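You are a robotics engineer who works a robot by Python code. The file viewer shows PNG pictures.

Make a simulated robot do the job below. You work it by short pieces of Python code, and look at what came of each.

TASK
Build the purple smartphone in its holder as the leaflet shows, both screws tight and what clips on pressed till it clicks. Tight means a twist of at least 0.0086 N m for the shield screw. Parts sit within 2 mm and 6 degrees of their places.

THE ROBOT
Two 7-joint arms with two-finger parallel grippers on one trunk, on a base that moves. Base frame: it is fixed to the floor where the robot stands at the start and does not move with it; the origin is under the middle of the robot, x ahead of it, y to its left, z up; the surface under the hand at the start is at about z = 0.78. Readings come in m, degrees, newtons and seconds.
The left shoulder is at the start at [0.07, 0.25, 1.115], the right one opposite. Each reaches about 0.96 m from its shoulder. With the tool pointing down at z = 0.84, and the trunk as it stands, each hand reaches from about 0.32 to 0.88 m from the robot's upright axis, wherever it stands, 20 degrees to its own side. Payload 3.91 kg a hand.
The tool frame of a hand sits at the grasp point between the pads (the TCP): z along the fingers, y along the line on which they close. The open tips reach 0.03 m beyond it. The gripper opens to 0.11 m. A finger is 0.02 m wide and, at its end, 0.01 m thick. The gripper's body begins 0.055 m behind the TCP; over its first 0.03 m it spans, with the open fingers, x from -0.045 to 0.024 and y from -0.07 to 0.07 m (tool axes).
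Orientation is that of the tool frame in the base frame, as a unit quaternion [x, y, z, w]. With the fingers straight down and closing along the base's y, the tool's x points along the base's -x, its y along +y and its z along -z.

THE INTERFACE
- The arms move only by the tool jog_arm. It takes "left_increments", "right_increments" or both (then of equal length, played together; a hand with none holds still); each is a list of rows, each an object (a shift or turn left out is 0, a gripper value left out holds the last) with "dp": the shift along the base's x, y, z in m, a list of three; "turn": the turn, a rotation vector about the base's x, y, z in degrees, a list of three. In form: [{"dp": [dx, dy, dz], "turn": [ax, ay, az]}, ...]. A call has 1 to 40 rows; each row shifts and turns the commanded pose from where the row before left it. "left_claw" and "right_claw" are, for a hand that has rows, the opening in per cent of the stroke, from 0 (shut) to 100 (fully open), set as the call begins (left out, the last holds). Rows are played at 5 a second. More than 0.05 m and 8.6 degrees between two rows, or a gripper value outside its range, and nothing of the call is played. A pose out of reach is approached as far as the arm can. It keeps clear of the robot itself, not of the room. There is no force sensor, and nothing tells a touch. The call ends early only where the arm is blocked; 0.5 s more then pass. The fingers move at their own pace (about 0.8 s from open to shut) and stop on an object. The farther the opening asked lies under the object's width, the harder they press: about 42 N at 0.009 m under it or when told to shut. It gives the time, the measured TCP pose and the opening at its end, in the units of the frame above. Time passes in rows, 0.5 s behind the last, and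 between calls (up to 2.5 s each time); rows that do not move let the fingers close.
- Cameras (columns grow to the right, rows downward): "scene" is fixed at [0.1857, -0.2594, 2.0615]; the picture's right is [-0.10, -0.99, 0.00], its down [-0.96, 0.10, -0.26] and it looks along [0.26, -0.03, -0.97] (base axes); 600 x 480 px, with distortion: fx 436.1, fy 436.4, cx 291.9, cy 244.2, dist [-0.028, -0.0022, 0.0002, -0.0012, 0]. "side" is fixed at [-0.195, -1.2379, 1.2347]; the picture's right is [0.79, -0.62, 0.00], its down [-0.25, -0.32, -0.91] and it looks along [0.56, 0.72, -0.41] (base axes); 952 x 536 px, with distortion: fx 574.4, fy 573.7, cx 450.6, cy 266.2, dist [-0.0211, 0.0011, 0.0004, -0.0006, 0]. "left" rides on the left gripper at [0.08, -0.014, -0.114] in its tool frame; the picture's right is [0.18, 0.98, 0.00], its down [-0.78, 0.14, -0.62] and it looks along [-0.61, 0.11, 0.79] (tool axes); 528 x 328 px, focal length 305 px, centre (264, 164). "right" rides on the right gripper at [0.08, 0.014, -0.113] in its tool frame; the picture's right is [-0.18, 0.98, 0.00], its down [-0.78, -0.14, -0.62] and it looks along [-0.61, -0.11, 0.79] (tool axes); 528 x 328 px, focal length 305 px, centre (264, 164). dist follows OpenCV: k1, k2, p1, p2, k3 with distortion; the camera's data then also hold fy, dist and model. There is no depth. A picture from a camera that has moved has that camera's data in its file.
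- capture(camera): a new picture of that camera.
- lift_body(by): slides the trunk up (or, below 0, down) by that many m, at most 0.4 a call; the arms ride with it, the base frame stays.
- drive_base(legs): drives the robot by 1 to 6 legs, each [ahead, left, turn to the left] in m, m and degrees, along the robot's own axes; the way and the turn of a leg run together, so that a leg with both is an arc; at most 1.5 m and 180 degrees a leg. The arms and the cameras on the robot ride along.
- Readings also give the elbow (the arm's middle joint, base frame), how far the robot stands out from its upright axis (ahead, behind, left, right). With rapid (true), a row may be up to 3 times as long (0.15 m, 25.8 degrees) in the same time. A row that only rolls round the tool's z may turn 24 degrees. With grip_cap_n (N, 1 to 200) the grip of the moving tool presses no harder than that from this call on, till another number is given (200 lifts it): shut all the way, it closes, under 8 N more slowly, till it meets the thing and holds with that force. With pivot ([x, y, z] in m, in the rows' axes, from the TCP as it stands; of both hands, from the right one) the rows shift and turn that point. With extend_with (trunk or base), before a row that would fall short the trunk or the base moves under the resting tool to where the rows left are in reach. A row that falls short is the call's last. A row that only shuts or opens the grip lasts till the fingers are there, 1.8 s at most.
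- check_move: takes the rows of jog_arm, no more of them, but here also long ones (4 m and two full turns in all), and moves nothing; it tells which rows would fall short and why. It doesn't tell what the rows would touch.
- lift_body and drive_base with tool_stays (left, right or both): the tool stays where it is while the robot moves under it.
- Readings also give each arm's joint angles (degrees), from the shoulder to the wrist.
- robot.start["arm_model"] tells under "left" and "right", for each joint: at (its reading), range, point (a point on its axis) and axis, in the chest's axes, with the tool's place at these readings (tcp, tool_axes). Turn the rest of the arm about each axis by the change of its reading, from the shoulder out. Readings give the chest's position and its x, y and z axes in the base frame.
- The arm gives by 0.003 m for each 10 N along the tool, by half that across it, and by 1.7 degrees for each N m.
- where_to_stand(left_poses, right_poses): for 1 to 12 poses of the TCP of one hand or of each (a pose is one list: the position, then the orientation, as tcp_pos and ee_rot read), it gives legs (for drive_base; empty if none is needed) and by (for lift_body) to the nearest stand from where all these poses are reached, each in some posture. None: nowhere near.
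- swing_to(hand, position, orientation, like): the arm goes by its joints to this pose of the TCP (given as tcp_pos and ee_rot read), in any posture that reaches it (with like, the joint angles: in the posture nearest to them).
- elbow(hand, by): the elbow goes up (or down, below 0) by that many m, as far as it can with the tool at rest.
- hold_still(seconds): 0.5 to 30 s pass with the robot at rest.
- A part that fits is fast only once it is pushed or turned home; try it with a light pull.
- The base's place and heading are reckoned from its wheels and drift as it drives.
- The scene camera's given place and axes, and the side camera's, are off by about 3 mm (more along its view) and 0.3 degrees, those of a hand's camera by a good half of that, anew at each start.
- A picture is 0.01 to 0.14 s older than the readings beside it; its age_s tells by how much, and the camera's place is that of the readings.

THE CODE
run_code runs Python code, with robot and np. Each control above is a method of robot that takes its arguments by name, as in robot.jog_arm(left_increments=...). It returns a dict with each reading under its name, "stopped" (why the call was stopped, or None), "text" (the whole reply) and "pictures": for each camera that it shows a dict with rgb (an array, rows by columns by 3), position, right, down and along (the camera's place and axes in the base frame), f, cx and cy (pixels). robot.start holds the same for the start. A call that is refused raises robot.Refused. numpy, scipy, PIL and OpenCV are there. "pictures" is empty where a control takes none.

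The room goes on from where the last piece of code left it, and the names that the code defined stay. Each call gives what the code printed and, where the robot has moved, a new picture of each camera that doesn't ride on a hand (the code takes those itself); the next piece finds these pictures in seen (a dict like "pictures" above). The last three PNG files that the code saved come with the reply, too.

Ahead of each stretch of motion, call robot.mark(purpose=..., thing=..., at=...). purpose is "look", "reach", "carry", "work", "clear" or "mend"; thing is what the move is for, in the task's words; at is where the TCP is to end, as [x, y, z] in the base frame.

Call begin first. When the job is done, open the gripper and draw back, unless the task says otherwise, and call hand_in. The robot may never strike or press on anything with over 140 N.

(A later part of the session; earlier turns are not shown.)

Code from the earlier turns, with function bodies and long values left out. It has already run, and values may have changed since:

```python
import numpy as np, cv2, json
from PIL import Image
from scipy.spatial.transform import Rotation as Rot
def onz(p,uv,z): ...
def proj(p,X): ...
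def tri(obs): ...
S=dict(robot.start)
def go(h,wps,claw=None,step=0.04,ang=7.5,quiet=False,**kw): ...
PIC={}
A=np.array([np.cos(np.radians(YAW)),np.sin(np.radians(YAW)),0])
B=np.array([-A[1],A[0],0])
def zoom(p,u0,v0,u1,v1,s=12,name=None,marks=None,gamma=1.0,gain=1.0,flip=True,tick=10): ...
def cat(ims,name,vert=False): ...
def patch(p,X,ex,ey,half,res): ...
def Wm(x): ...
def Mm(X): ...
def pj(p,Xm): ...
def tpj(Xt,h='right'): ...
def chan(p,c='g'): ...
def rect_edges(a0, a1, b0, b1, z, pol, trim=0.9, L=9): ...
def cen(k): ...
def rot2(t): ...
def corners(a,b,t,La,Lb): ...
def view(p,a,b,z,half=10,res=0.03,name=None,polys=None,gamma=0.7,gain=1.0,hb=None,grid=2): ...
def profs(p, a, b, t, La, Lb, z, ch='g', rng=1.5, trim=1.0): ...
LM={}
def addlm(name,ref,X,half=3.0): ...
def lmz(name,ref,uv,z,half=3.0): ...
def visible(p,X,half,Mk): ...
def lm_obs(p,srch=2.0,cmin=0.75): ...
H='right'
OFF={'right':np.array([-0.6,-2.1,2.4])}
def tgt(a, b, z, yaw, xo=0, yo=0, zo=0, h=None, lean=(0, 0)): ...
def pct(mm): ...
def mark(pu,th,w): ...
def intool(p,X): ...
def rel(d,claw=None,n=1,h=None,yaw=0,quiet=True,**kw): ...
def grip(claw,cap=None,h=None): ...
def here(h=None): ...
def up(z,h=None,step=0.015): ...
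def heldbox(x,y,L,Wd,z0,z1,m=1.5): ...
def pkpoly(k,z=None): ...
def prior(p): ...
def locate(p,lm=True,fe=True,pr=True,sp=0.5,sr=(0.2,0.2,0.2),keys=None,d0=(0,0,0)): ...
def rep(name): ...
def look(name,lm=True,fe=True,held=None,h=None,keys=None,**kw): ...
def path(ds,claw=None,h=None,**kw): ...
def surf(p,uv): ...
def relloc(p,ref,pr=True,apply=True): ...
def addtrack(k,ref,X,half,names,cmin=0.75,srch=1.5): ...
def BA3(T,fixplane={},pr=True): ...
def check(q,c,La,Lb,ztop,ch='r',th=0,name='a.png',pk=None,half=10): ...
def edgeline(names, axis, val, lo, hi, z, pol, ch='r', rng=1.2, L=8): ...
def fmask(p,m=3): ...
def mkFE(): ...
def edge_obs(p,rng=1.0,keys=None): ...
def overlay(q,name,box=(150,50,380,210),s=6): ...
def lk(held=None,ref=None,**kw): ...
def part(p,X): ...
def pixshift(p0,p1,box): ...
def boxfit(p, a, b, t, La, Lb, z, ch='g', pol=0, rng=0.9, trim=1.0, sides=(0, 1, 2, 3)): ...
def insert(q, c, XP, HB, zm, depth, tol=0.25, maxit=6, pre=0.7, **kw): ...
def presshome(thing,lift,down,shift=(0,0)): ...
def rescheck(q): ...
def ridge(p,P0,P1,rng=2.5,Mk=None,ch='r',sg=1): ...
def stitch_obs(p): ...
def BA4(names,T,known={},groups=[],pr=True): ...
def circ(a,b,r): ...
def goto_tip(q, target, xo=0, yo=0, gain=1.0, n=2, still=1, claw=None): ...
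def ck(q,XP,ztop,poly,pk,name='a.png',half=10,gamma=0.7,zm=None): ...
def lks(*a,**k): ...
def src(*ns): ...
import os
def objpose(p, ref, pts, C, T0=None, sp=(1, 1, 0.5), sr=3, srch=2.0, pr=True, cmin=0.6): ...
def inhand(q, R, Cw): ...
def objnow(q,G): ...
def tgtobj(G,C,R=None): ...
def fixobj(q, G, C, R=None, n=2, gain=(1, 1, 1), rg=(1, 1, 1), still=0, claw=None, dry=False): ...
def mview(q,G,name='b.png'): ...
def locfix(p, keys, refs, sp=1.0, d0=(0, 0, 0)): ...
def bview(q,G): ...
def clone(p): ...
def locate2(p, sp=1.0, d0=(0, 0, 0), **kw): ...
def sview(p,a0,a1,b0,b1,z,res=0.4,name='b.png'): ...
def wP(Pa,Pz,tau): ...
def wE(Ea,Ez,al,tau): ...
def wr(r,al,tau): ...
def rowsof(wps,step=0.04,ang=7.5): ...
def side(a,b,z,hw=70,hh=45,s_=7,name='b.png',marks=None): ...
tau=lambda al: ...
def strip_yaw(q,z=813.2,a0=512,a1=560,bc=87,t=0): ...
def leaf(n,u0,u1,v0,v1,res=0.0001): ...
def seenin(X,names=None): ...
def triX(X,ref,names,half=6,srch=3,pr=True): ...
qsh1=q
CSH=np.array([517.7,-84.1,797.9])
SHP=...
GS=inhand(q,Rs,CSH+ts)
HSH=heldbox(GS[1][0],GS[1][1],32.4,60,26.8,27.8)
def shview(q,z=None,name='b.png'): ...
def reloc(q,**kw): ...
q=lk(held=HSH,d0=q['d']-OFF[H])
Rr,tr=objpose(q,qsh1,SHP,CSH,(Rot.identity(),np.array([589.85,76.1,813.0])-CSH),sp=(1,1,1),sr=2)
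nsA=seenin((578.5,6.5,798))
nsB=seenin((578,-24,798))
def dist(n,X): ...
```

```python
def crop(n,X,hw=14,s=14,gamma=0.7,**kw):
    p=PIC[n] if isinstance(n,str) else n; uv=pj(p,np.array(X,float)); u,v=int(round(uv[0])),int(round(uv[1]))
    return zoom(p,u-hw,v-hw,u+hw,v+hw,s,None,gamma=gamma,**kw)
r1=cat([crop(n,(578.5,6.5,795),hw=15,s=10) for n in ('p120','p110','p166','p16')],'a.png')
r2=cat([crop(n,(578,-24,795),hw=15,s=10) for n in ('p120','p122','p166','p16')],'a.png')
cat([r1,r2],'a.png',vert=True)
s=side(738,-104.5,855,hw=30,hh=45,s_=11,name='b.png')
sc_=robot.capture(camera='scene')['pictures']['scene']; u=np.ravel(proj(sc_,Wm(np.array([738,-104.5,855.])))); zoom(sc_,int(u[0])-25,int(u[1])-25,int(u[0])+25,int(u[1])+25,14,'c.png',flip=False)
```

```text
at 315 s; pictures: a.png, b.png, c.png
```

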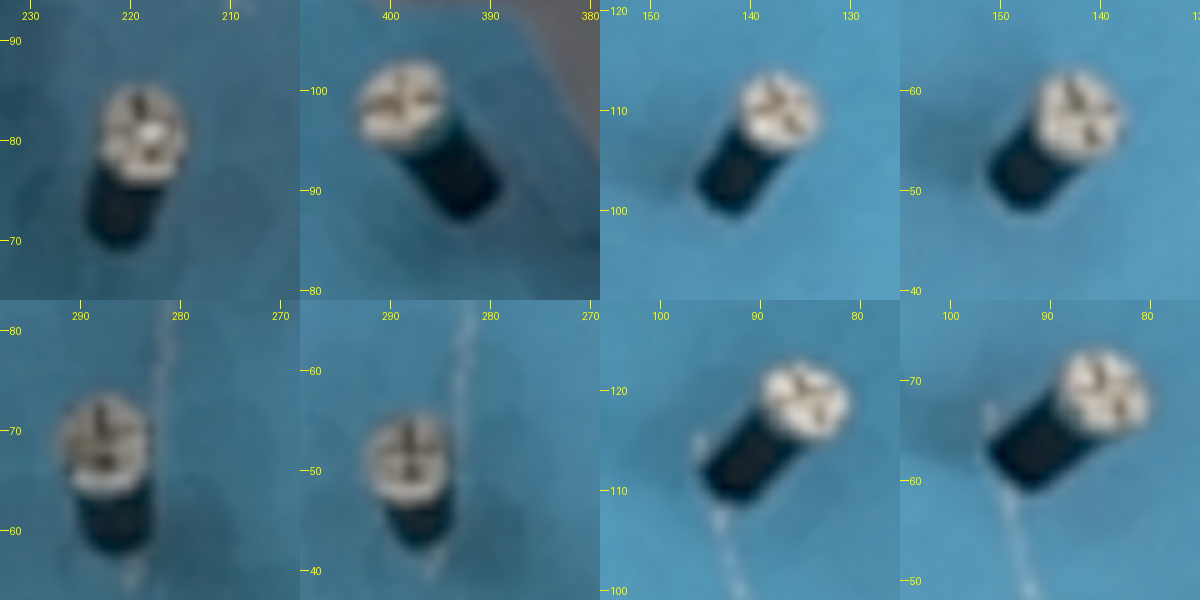

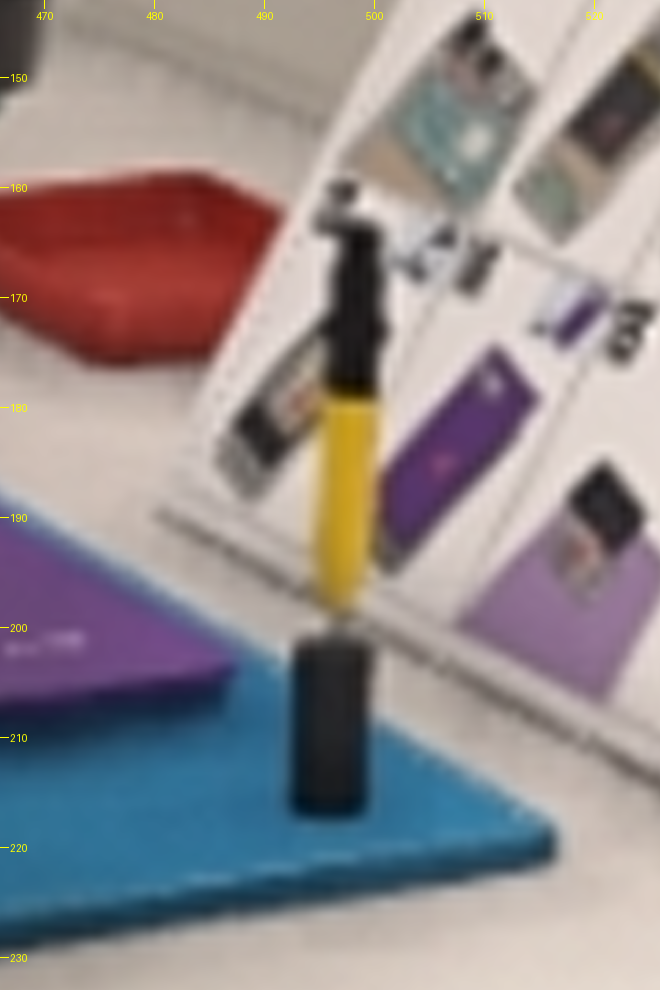

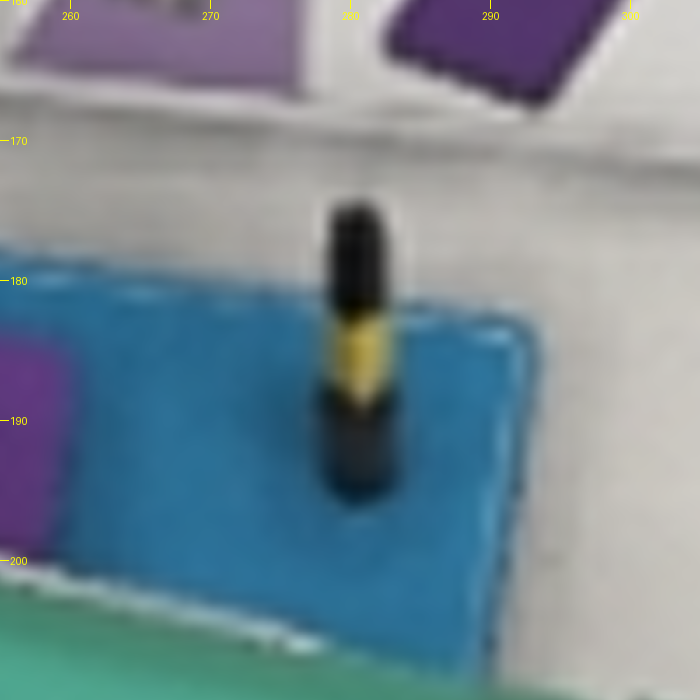

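```python
def headc(n,X,z,half=3.2):
    # centroid of the pale head on the plane z
    p=PIC[n] if isinstance(n,str) else n; X=np.array(X,float)
    for it in range(2):
        im=patch(p,Wm(np.r_[X[:2],z]),-B,-A,half/1000,0.00005).astype('f4')
        if im.ndim==2: raise
        m=(im[...,0]>0.72*im[...,2])&(im[...,0]>55)
        from scipy.ndimage import binary_fill_holes,binary_closing,label
        m=binary_fill_holes(binary_closing(m,iterations=6)); L,k=label(m); m=L==np.argmax(np.bincount(L.ravel())[1:])+1
        jj,ii=np.nonzero(m); c=(m.shape[0]-1)/2; X[:2]+=[-(jj.mean()-c)*0.05,-(ii.mean()-c)*0.05]
    return X[:2].copy(),2*np.sqrt(m.sum()/np.pi)*0.05
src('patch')
for X0,ns in (((578.5,6.5),['p120','p122','p110','p112','p166','p163','p16','p159','p118','p83']),((578,-24),['p120','p122','p166','p163','p16','p83','p9'])):
    obs=[]
    for n in ns:
        c,d=headc(n,np.r_[X0,0],798.3); obs.append((PIC[n],pj(PIC[n],np.r_[c,798.3]))); print(n,c.round(2),round(d,2),end=' | ')
    X,res_=tri(obs); print('\n',Mm(X).round(2),res_)
```

```text
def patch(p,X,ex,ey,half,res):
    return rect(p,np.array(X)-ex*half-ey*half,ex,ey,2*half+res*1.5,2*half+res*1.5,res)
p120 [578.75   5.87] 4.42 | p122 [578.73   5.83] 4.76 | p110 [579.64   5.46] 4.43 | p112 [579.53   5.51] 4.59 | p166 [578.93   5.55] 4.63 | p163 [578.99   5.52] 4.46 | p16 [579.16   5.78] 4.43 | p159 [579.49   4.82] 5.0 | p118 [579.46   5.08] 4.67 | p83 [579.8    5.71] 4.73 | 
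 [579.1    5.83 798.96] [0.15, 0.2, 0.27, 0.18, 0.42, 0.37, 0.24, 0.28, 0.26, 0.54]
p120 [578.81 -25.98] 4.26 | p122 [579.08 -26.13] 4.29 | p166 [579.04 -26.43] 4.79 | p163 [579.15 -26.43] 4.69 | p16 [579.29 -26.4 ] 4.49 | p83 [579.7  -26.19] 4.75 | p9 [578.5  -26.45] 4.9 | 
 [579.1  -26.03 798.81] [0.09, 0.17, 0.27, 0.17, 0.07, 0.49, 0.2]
at 315 s; pictures: none, as the robot has not moved
```

```python
def ring(p,a,b,z,d): 
    t=np.linspace(0,2*np.pi,25); return pj(p,np.c_[a+d/2*np.cos(t),b+d/2*np.sin(t),np.full(25,z)])
def crop2(n,X,rings,hw=14,s=14,gamma=0.7):
    p=PIC[n] if isinstance(n,str) else n
    return crop(p,X,hw,s,gamma,marks=[ring(p,*r_) for r_ in rings])
rg=lambda a,b:[(a,b,799.4,4.0),(a,b,798.2,4.0),(a,b,788.9,3.2)]
r1=cat([crop2(n,(579.1,5.83,795),rg(579.1,5.83),hw=13,s=12) for n in ('p120','p110','p159','p130')],'a.png')
r2=cat([crop(n,(579.1,5.83,795),hw=13,s=12,gamma=0.5) for n in ('p120','p110','p159','p130')],'a.png')
cat([r1,r2],'a.png',vert=True)
I=leaf('L3',0.381,0.41,0.118,0.140,0.00003); I.save('b.png')
```

```text
at 315 s; pictures: a.png, b.png
```

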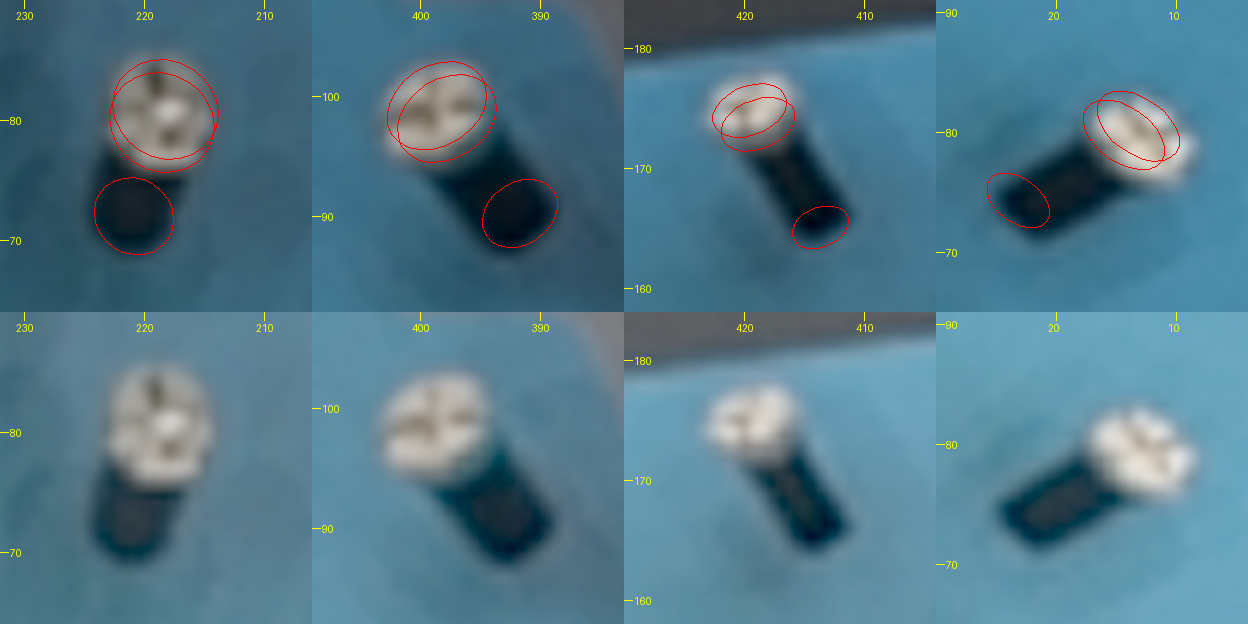

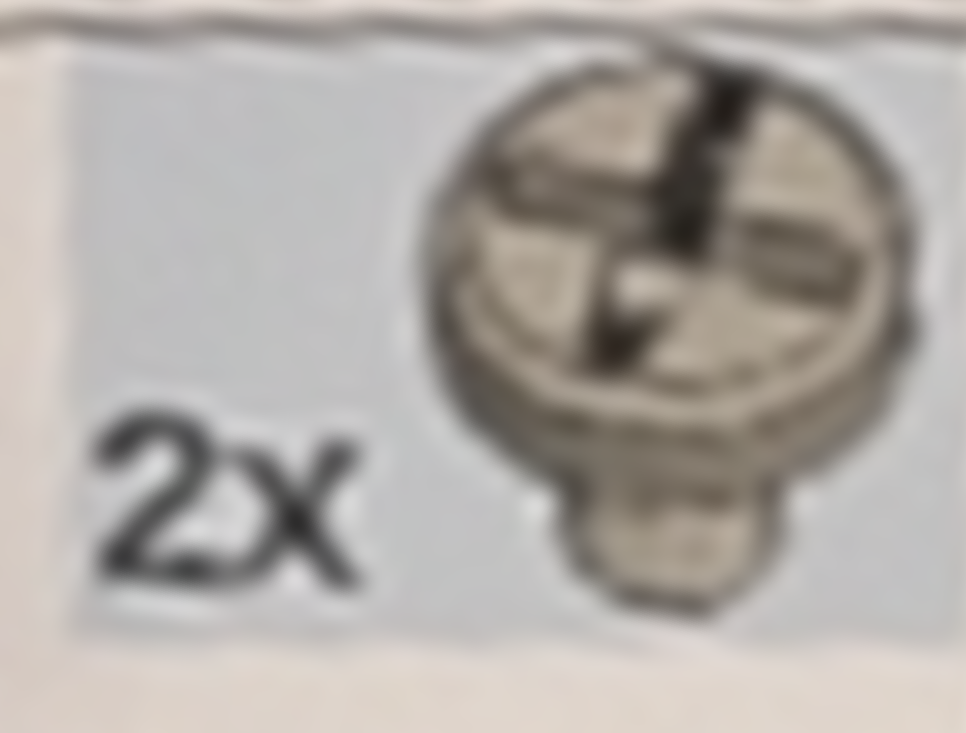

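```python
for k in ('scrA_9','scrA_18','scrB_18'): LM.pop(k,None)
SA=np.array([579.1,5.83]); SB=np.array([579.1,-26.05])
addlm('scrB','p122',(579.1,-26.05,799.4),2.0)
mark('clear','metal shield',tgt(589.7,76,824,0))
go(H,[up(824,step=0.008)])
OFF[H]=np.array([1.2,0.4,1.0])
w=tgt(579.1,5.83,804,-180,6.5,0)
mark('reach','shield screw',tgt(579.1,5.83,797.8,-180,6.5,0))
rows=rowsof([tgt(583,45,832,-90),tgt(579.1,8,814,-176,6.5,0),w+(0.006,)],ang=8.5); print(len(rows),robot.check_move(right_increments=rows)['text'][:200])
go(H,[tgt(583,45,832,-90),tgt(579.1,8,814,-176,6.5,0),w+(0.006,)],claw=pct(9.5),ang=8.5,grip_cap_n=30)
q=lks(held=None); print([k for k,*_ in q['lo']])
zoom(q,0,0,528,328,2,'a.png',tick=50)
print(headc(q,np.r_[SA,0],798.85),part(q,[6.5,0,30]),S['right_finger_gap'])
crop(q,(579.1,5.83,801),hw=36,s=12).save('b.png')
```

```text
right t 316.4 pos [ 0.5899 -0.0669  0.8537] err mm [ 0.5 -0.1  1.1] rot err [-0.31 -0.1  -0.14] gap 0.0647 stopped None
24 every row is in reach
right t 321.4 pos [ 0.5573 -0.1302  0.8333] err mm [1.1 0.8 0.3] rot err [ 0.01  0.11 -0.09] gap 0.0092 stopped None
  p167 tip [570.78   5.64 804.67] yaw,lean [-180.     -0.16    0.18] slack [-1.82 -0.19  0.67] lm 13 edges 34 res 0.3
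['scr2', 'kli', 'kli_9', 'blk_18', 'lensB', 'lensS', 'sens', 'earp', 'fcam', 'shb1', 'shb2', 'shb3', 'shb4']
(array([578.6868,   5.4286]), np.float64(4.269614406681907)) [577.2758   5.6358 804.654 ] 0.0092
at 322 s; pictures: scene, side, a.png, b.png
```

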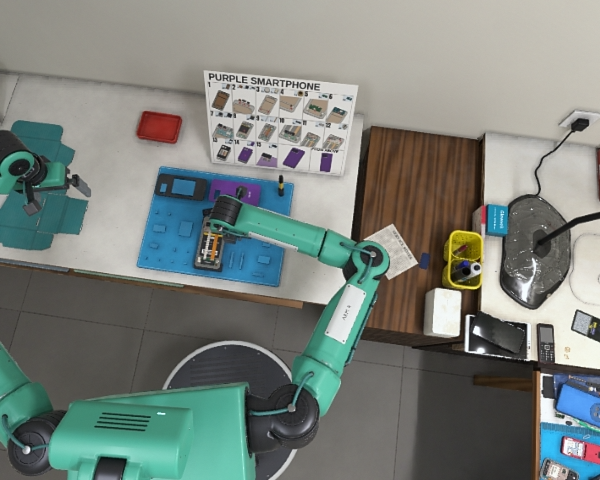

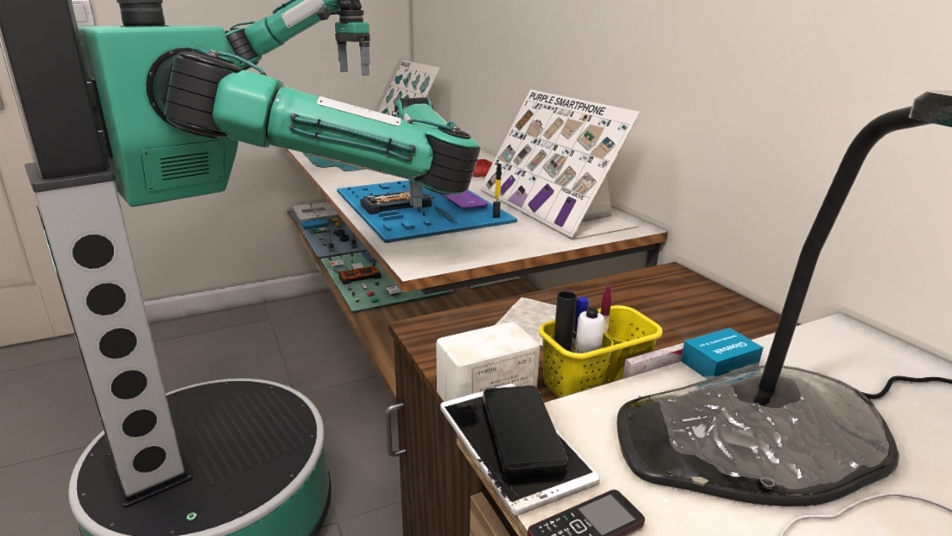

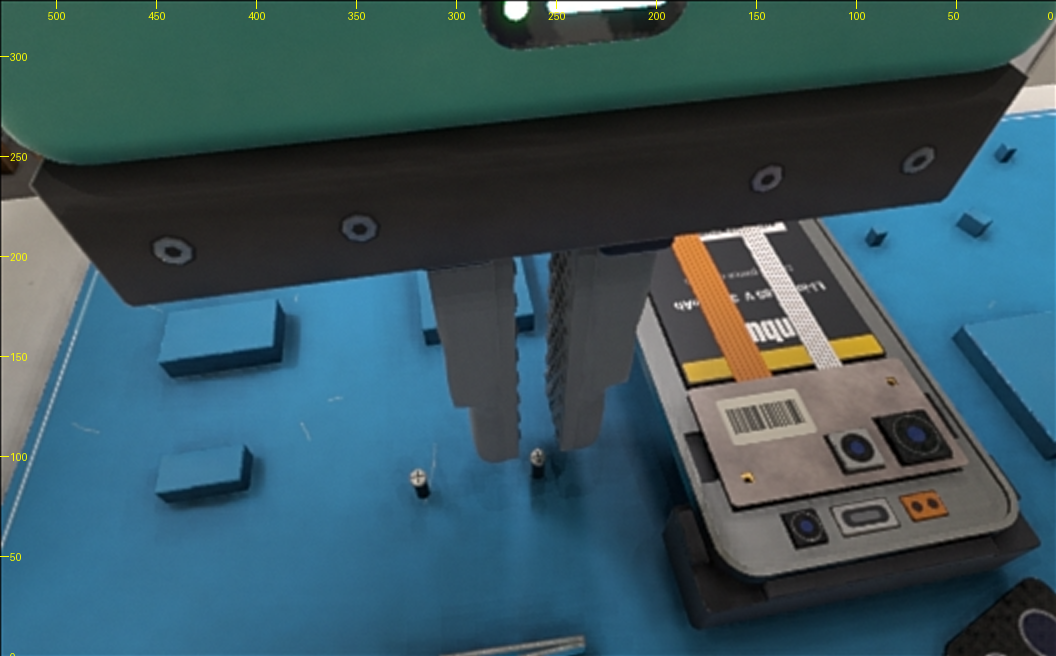

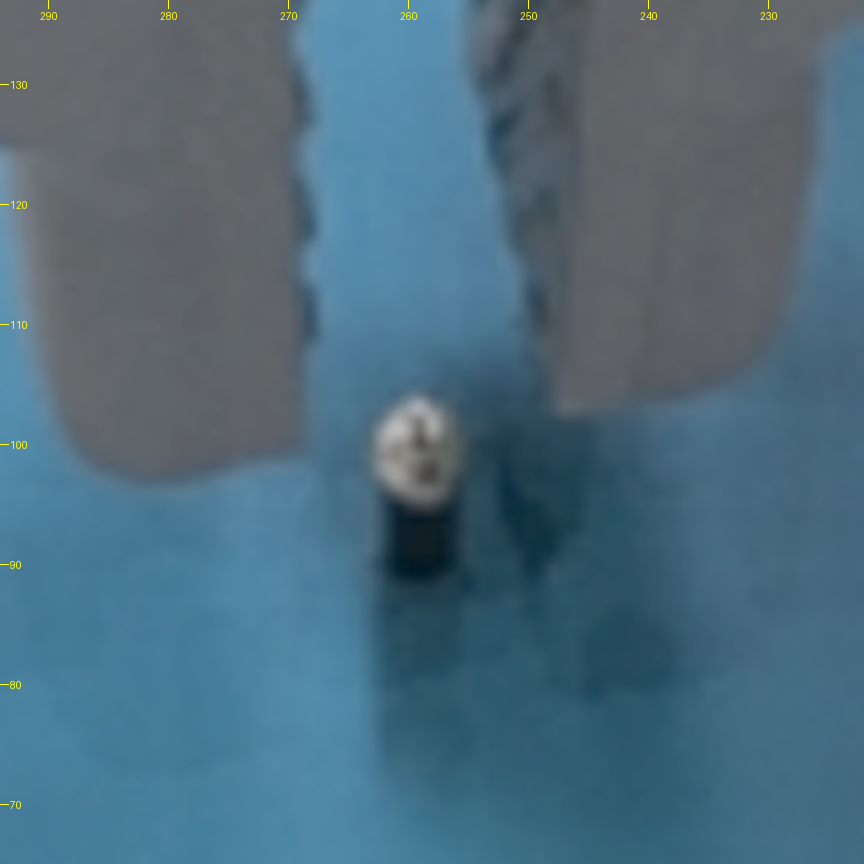

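```python
goto_tip(q,[578.8,5.5,797.9],6.5,0,n=3)
q=lks(held=None,d0=q['d']-OFF[H]); qs0=q
c,d=headc(q,np.r_[SA,0],798.85); print(c,d,part(q,[6.5,0,30]),intool(q,np.r_[c,798.85]))
crop(q,(579.1,5.83,799),hw=30,s=14).save('b.png')
```

```text
p168 tip [572.37   5.65 797.97] yaw,lean [179.99  -0.02   0.14] slack [-1.75 -0.04  0.73] lm 13 edges 32 res 0.26
[578.5526   5.5616] 4.537431370100002 [578.8702   5.6513 797.97  ] [ 6.182   0.0877 29.1199]
at 323 s; pictures: scene, side, b.png
```

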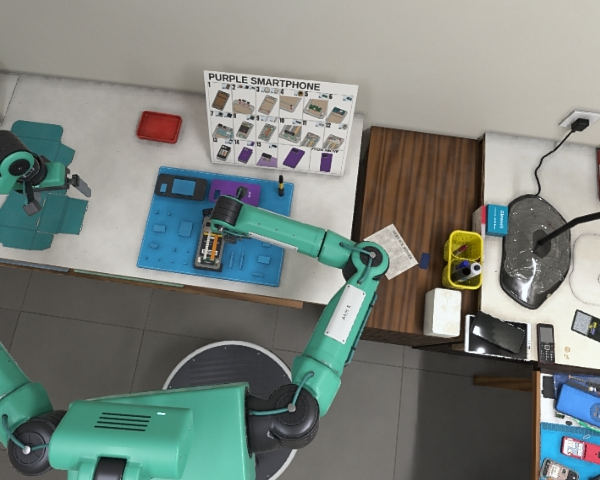

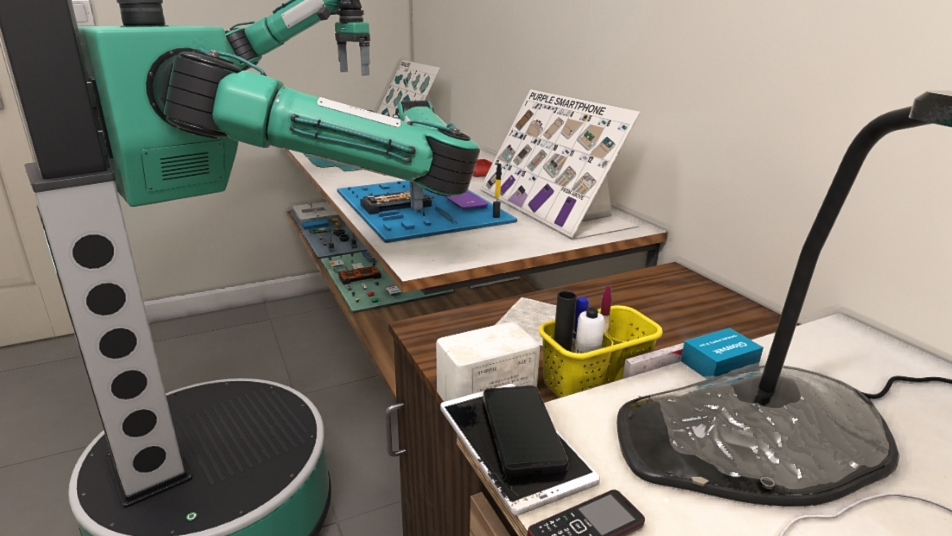

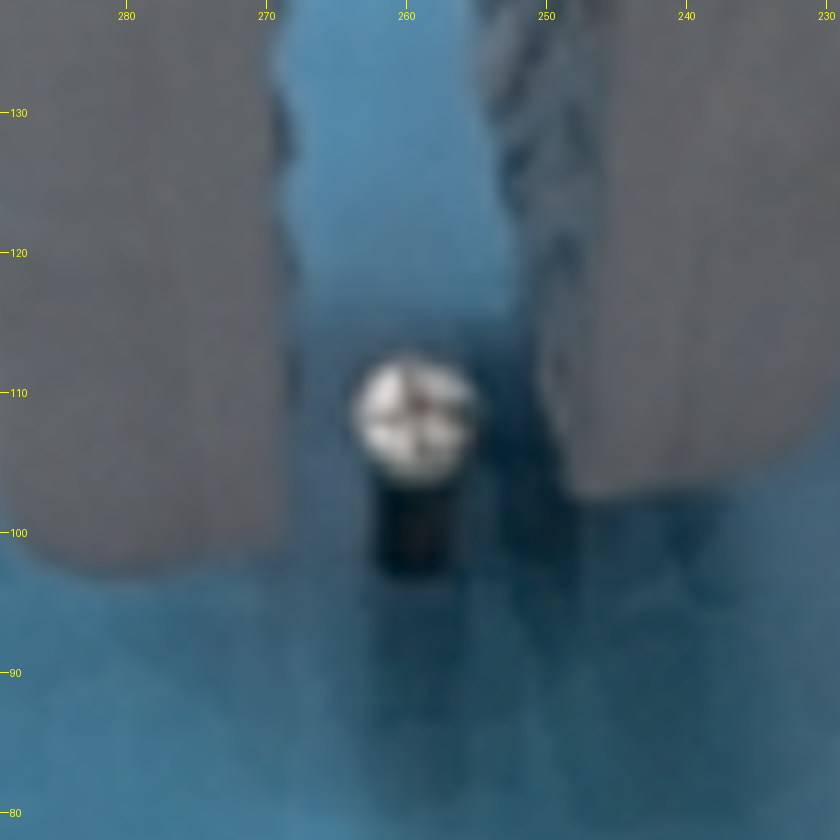

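```python
path([(0,0,-0.7),(0,0,0)])
qa=lk(held=None,d0=q['d']-OFF[H]); c,d=headc(qa,np.r_[SA,0],798.85); print(c,d,intool(qa,np.r_[c,798.85]))
grip(pct(2.6),5)
q=lk(held=None,d0=q['d']-OFF[H]); c,d=headc(q,np.r_[SA,0],798.85); print(c,d,intool(q,np.r_[c,798.85]))
cat([zoom(p,240,88,280,128,14,gamma=0.6) for p in (qa,q)],'b.png')
```

```text
p169 tip [572.22   5.97 797.09] yaw,lean [179.99  -0.07   0.12] slack [-1.9   0.28  0.54] lm 13 edges 32 res 0.31
[578.5112   5.6606] 4.661653776265178 [ 6.2895  0.3049 28.2276]
 gap 0.0023 t 324.6
  p170 tip [572.06   5.38 797.45] yaw,lean [179.99  -0.1    0.14] slack [-2.07 -0.32  0.9 ] lm 13 edges 35 res 0.26
[577.6001   2.6667] 4.240439301596279 [ 5.5428  2.7073 28.5825]
at 325 s; pictures: scene, side, b.png
```

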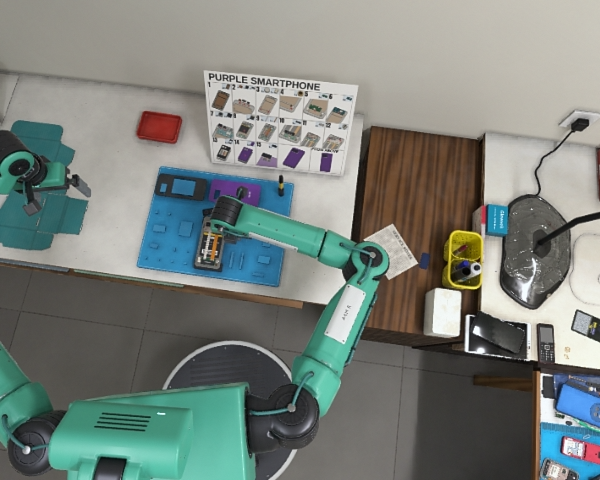

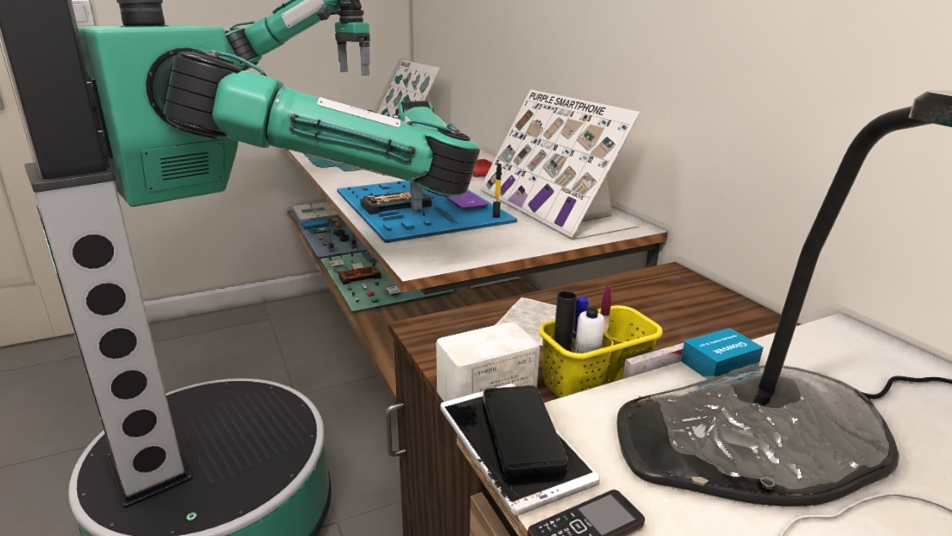

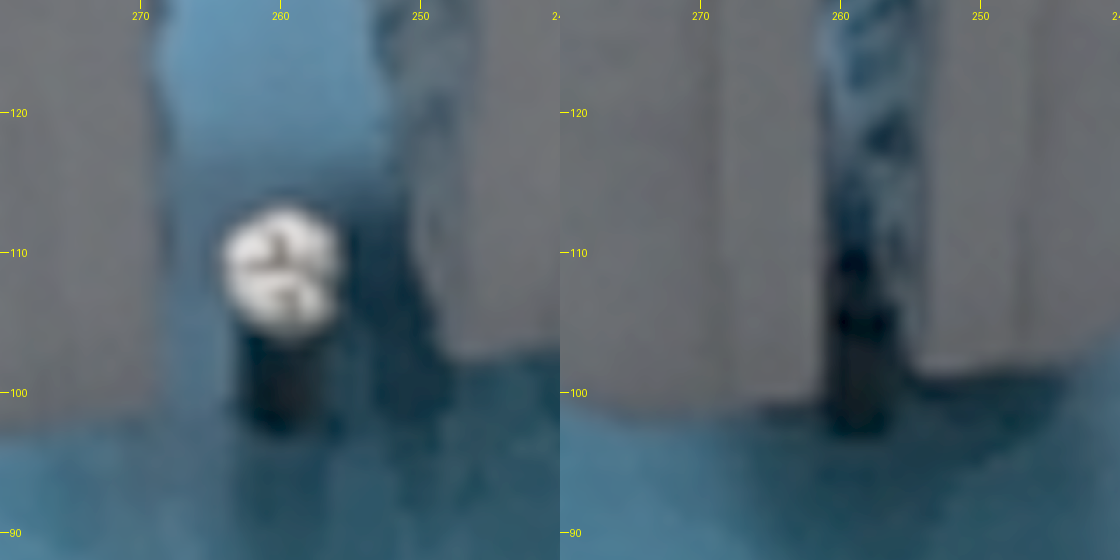

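```python
q2=lk(held=None,d0=q['d']-OFF[H])
zoom(q2,0,0,528,240,2,'a.png',tick=50)
d=np.abs(q2['rgb'].astype(int)-qa['rgb'].astype(int)).max(2).astype('u1')
zoom(np.dstack([d]*3),0,0,528,240,2,'b.png',tick=50)
zoom(q2,200,40,330,210,6,'c.png',tick=10,gamma=0.6)
```

```text
p171 tip [572.08   5.31 797.5 ] yaw,lean [179.99  -0.08   0.12] slack [-2.05 -0.39  0.95] lm 13 edges 35 res 0.28
at 325 s; pictures: a.png, b.png, c.png
```

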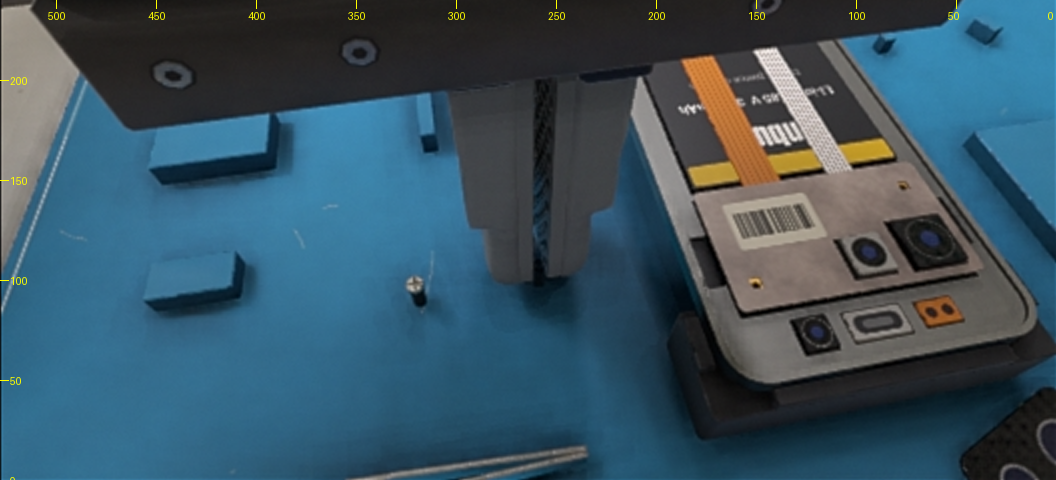

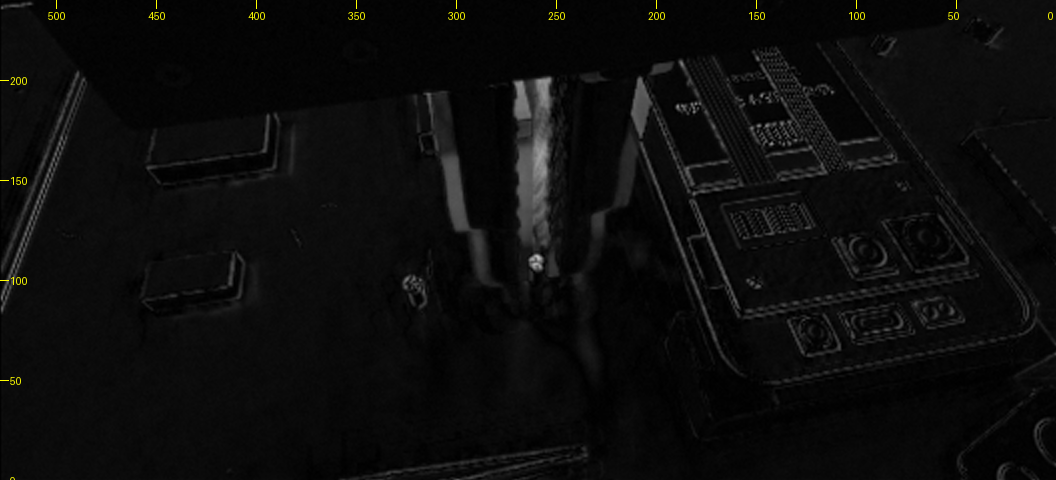

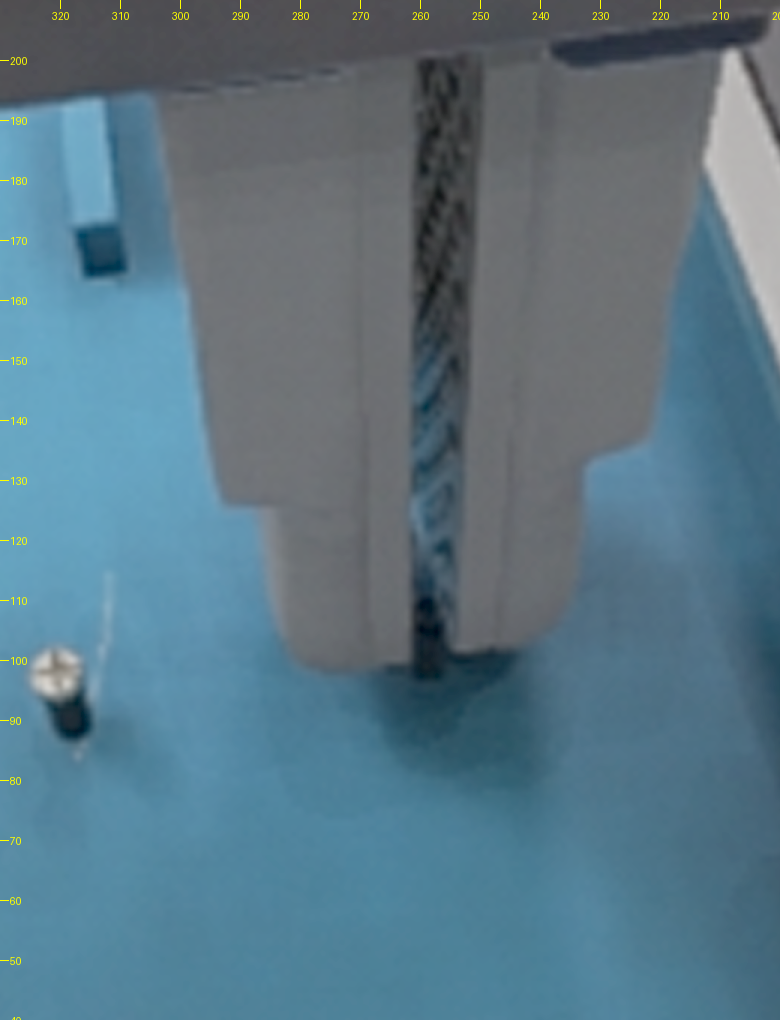

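```python
print(sorted(os.listdir('pics'))[-12:], len(os.listdir('pics')))
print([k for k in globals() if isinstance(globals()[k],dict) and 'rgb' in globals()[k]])
```

```text
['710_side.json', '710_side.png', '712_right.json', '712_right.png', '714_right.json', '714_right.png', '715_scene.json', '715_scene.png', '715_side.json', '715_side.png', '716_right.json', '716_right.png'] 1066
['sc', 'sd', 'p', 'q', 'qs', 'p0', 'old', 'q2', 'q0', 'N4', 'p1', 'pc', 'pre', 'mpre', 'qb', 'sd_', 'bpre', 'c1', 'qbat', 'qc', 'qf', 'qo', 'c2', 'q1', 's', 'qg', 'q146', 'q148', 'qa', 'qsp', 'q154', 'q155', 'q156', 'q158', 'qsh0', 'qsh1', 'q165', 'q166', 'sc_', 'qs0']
at 325 s; pictures: none, as the robot has not moved
```

```python
fs=sorted([f for f in os.listdir('pics') if f.endswith('.png')],key=lambda f:int(f.split('_')[0]))
print(fs[-14:])
ld=lambda f:np.array(Image.open('pics/'+f).convert('RGB'))
scs=[f for f in fs if 'scene' in f]; sds=[f for f in fs if 'side' in f]
SC0,SC1=ld(scs[-2]),ld(scs[-1]); SD0,SD1=ld(sds[-2]),ld(sds[-1])
def dif(a,b,g=4):
    a=a.astype('f4'); b=b.astype('f4'); b*=a.mean((0,1))/b.mean((0,1)); return np.clip(np.abs(a-b)*g,0,255).astype('u1')
cat([zoom(SC1,110,140,330,310,4,flip=False,tick=20),zoom(dif(SC0,SC1),110,140,330,310,4,flip=False,tick=20)],'a.png',vert=True)
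cat([zoom(SD1,300,150,560,290,4,flip=False,tick=20),zoom(dif(SD0,SD1),300,150,560,290,4,flip=False,tick=20)],'b.png',vert=True)
```

```text
['698_side.png', '699_side.png', '700_scene.png', '705_right.png', '706_scene.png', '706_side.png', '709_right.png', '710_side.png', '710_scene.png', '712_right.png', '714_right.png', '715_scene.png', '715_side.png', '716_right.png']
at 325 s; pictures: a.png, b.png
```

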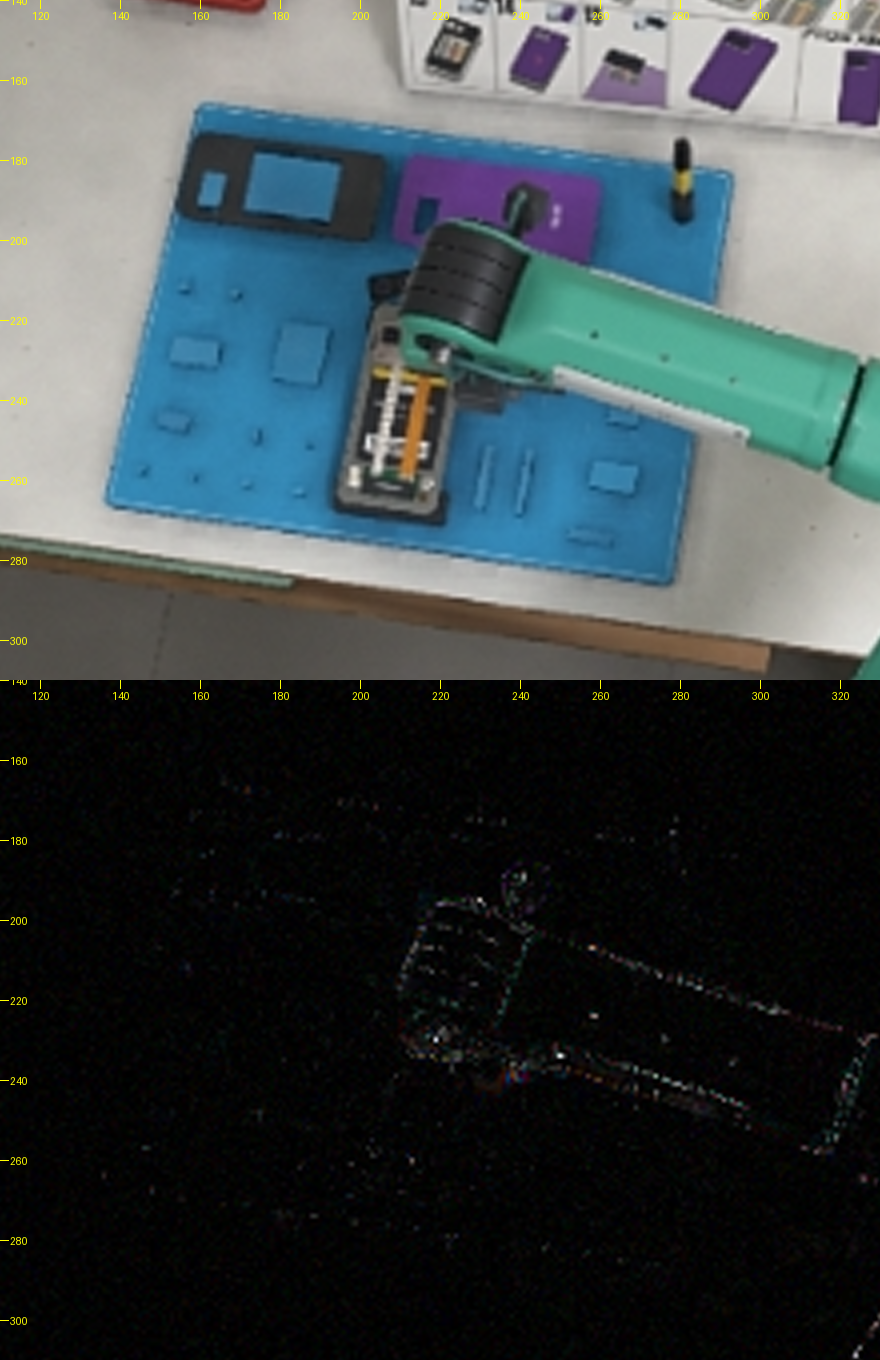

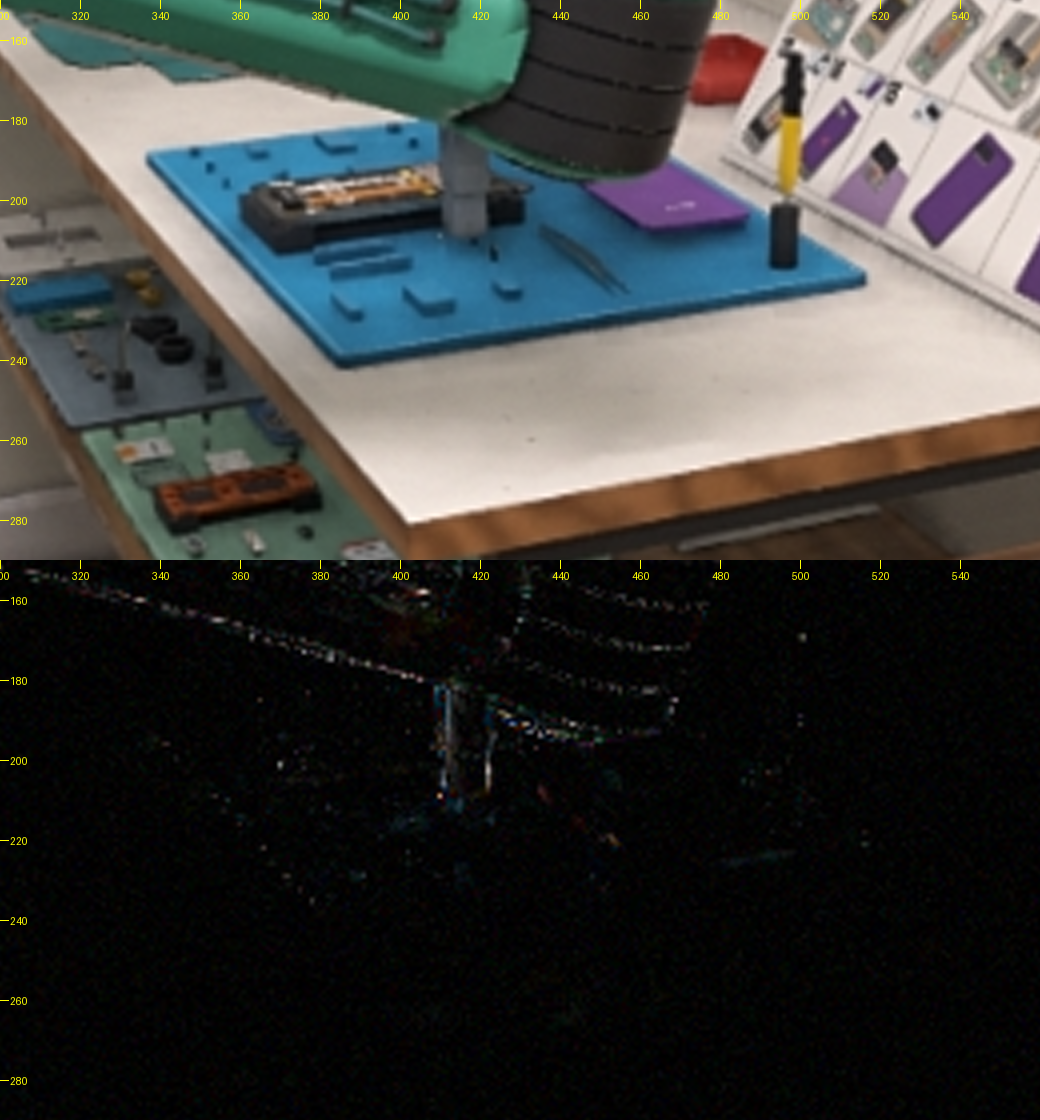

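```python
s=robot.capture(camera='side')['pictures']['side']
cat([zoom(SD0,395,192,435,222,13,flip=False,tick=5),zoom(SD1,395,192,435,222,13,flip=False,tick=5)],'a.png')
for z in (790.5,797): print(z,Mm(onz(s,np.array([410,208.7]),z/1000)).round(1))
for X in ((579.1,-26.05,799),(579.1,-26.05,789),(579.1,5.8,789),(562,5.5,797.5),(562,-7,797.5),(582,-7,797.5)): print(X,np.ravel(proj(s,Wm(np.array(X,float)))).round(1))
```

```text
790.5 [567.1  22.2 790.5]
797 [560.4   3.6 797. ]
(579.1, -26.05, 799) [421.7 210.4]
(579.1, -26.05, 789) [421.8 214.4]
(579.1, 5.8, 789) [417.  210.6]
(562, 5.5, 797.5) [410.4 208.2]
(562, -7, 797.5) [412.2 209.7]
(582, -7, 797.5) [419.9 208.6]
at 325 s; pictures: a.png
```

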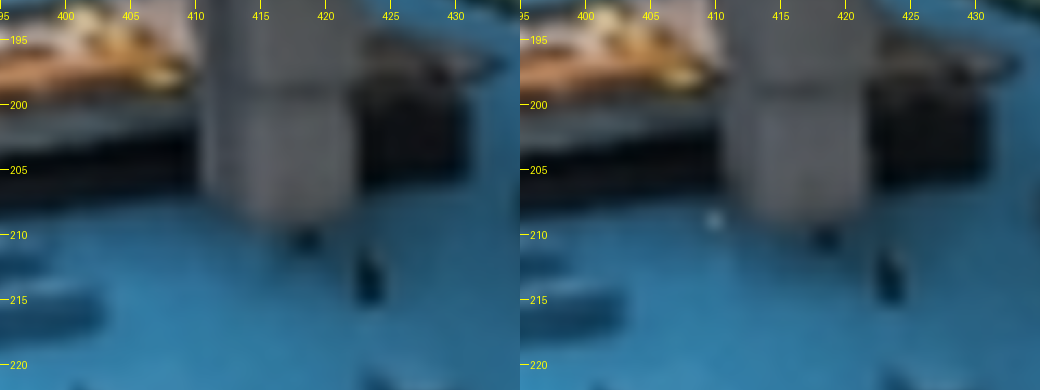

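```python
OFF[H]=q['d'].copy()
w=tgt(556,10,818,-180)
mark('mend','shield screw',w)
go(H,[up(808,step=0.007),w+(0.012,)])
q=lks(held=None); qF=q
zoom(q,100,0,428,220,3,'a.png',tick=50)
view(q,570,16,790.5,half=18,hb=22,res=0.05,grid=2,name='b.png',gamma=0.6)
```

```text
right t 326.1 pos [ 0.543  -0.1229  0.8469] err mm [-0.2  0.3  0.8] rot err [0.01 0.11 0.02] gap 0.0024 stopped None
  p172 tip [556.37  10.57 817.38] yaw,lean [179.94  -0.17   0.24] slack [ 0.37  0.57 -0.62] lm 19 edges 37 res 0.41
at 327 s; pictures: scene, side, a.png, b.png
```

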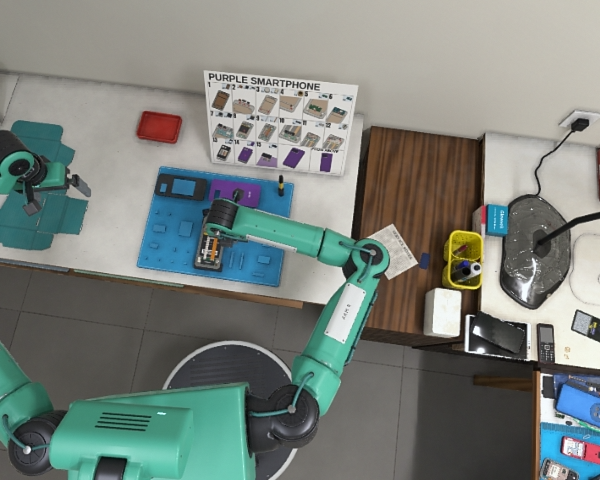

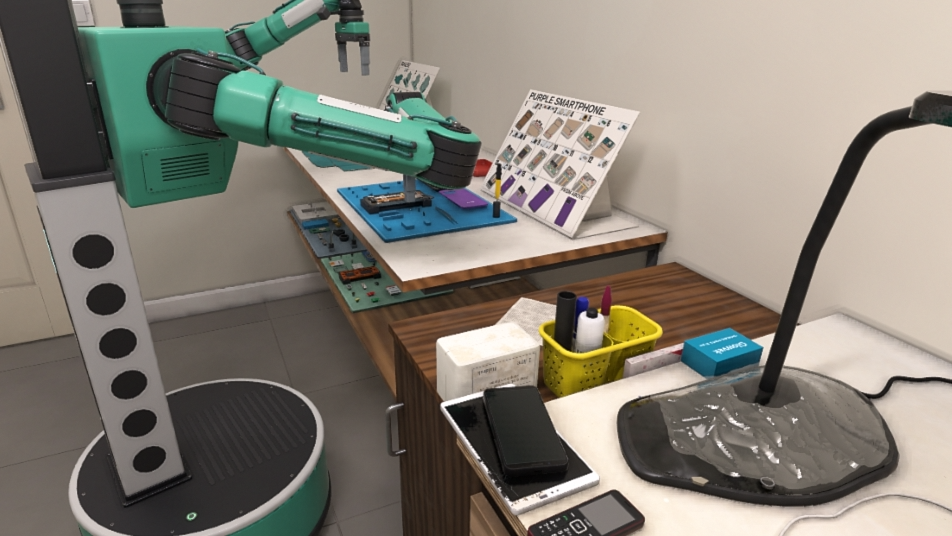

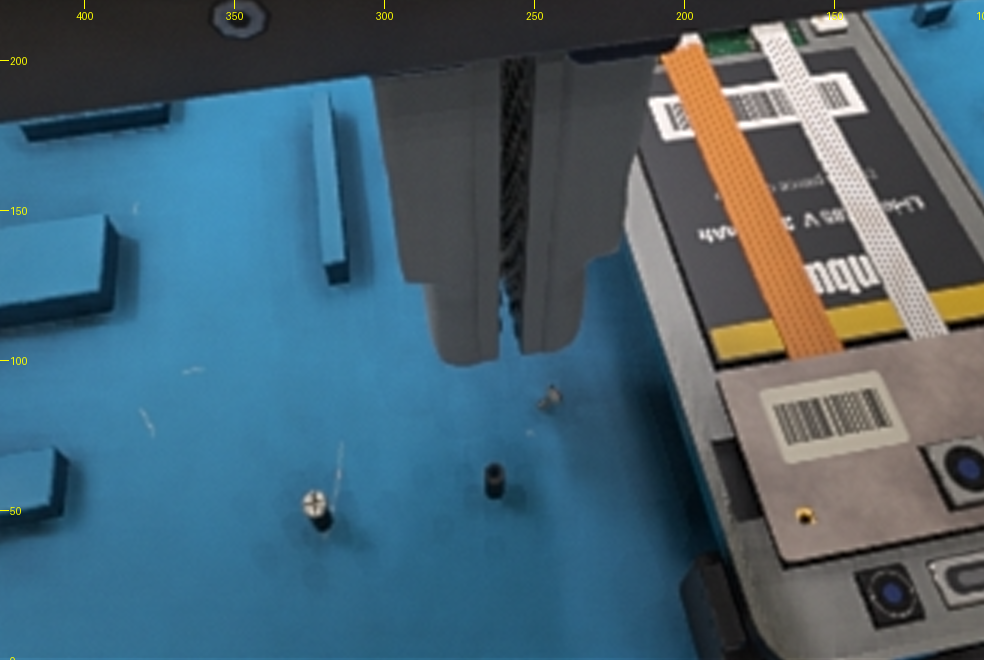

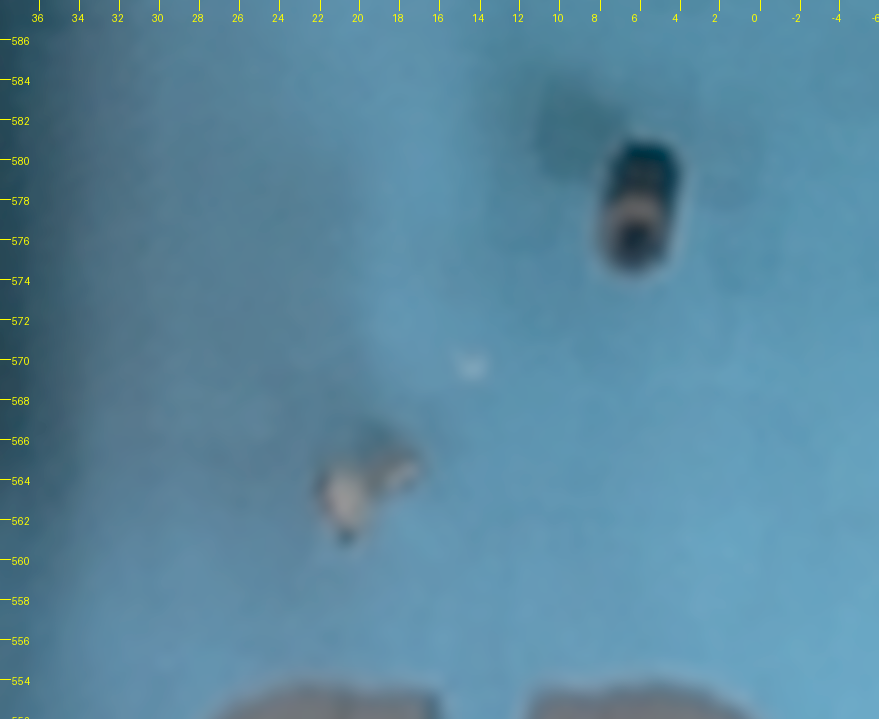

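```python
w1=tgt(714,-88,936,-180)
mark('reach','screwdriver',tgt(738,-104.5,845,-180))
W=[tgt(585,-5,860,-180),tgt(660,-55,925,-180),w1]
print(robot.check_move(right_increments=rowsof(W+[tgt(738,-104.5,925,-180),tgt(738,-104.5,840,-180)]))['text'][:200])
del W
def W(a,b,z): return A*a+B*b+np.array([0,0,z])
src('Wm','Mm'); print(A,B)
```

```text
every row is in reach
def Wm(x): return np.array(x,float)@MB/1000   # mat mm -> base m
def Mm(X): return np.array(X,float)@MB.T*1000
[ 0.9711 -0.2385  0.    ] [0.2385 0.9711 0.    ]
at 327 s; pictures: scene, side
```

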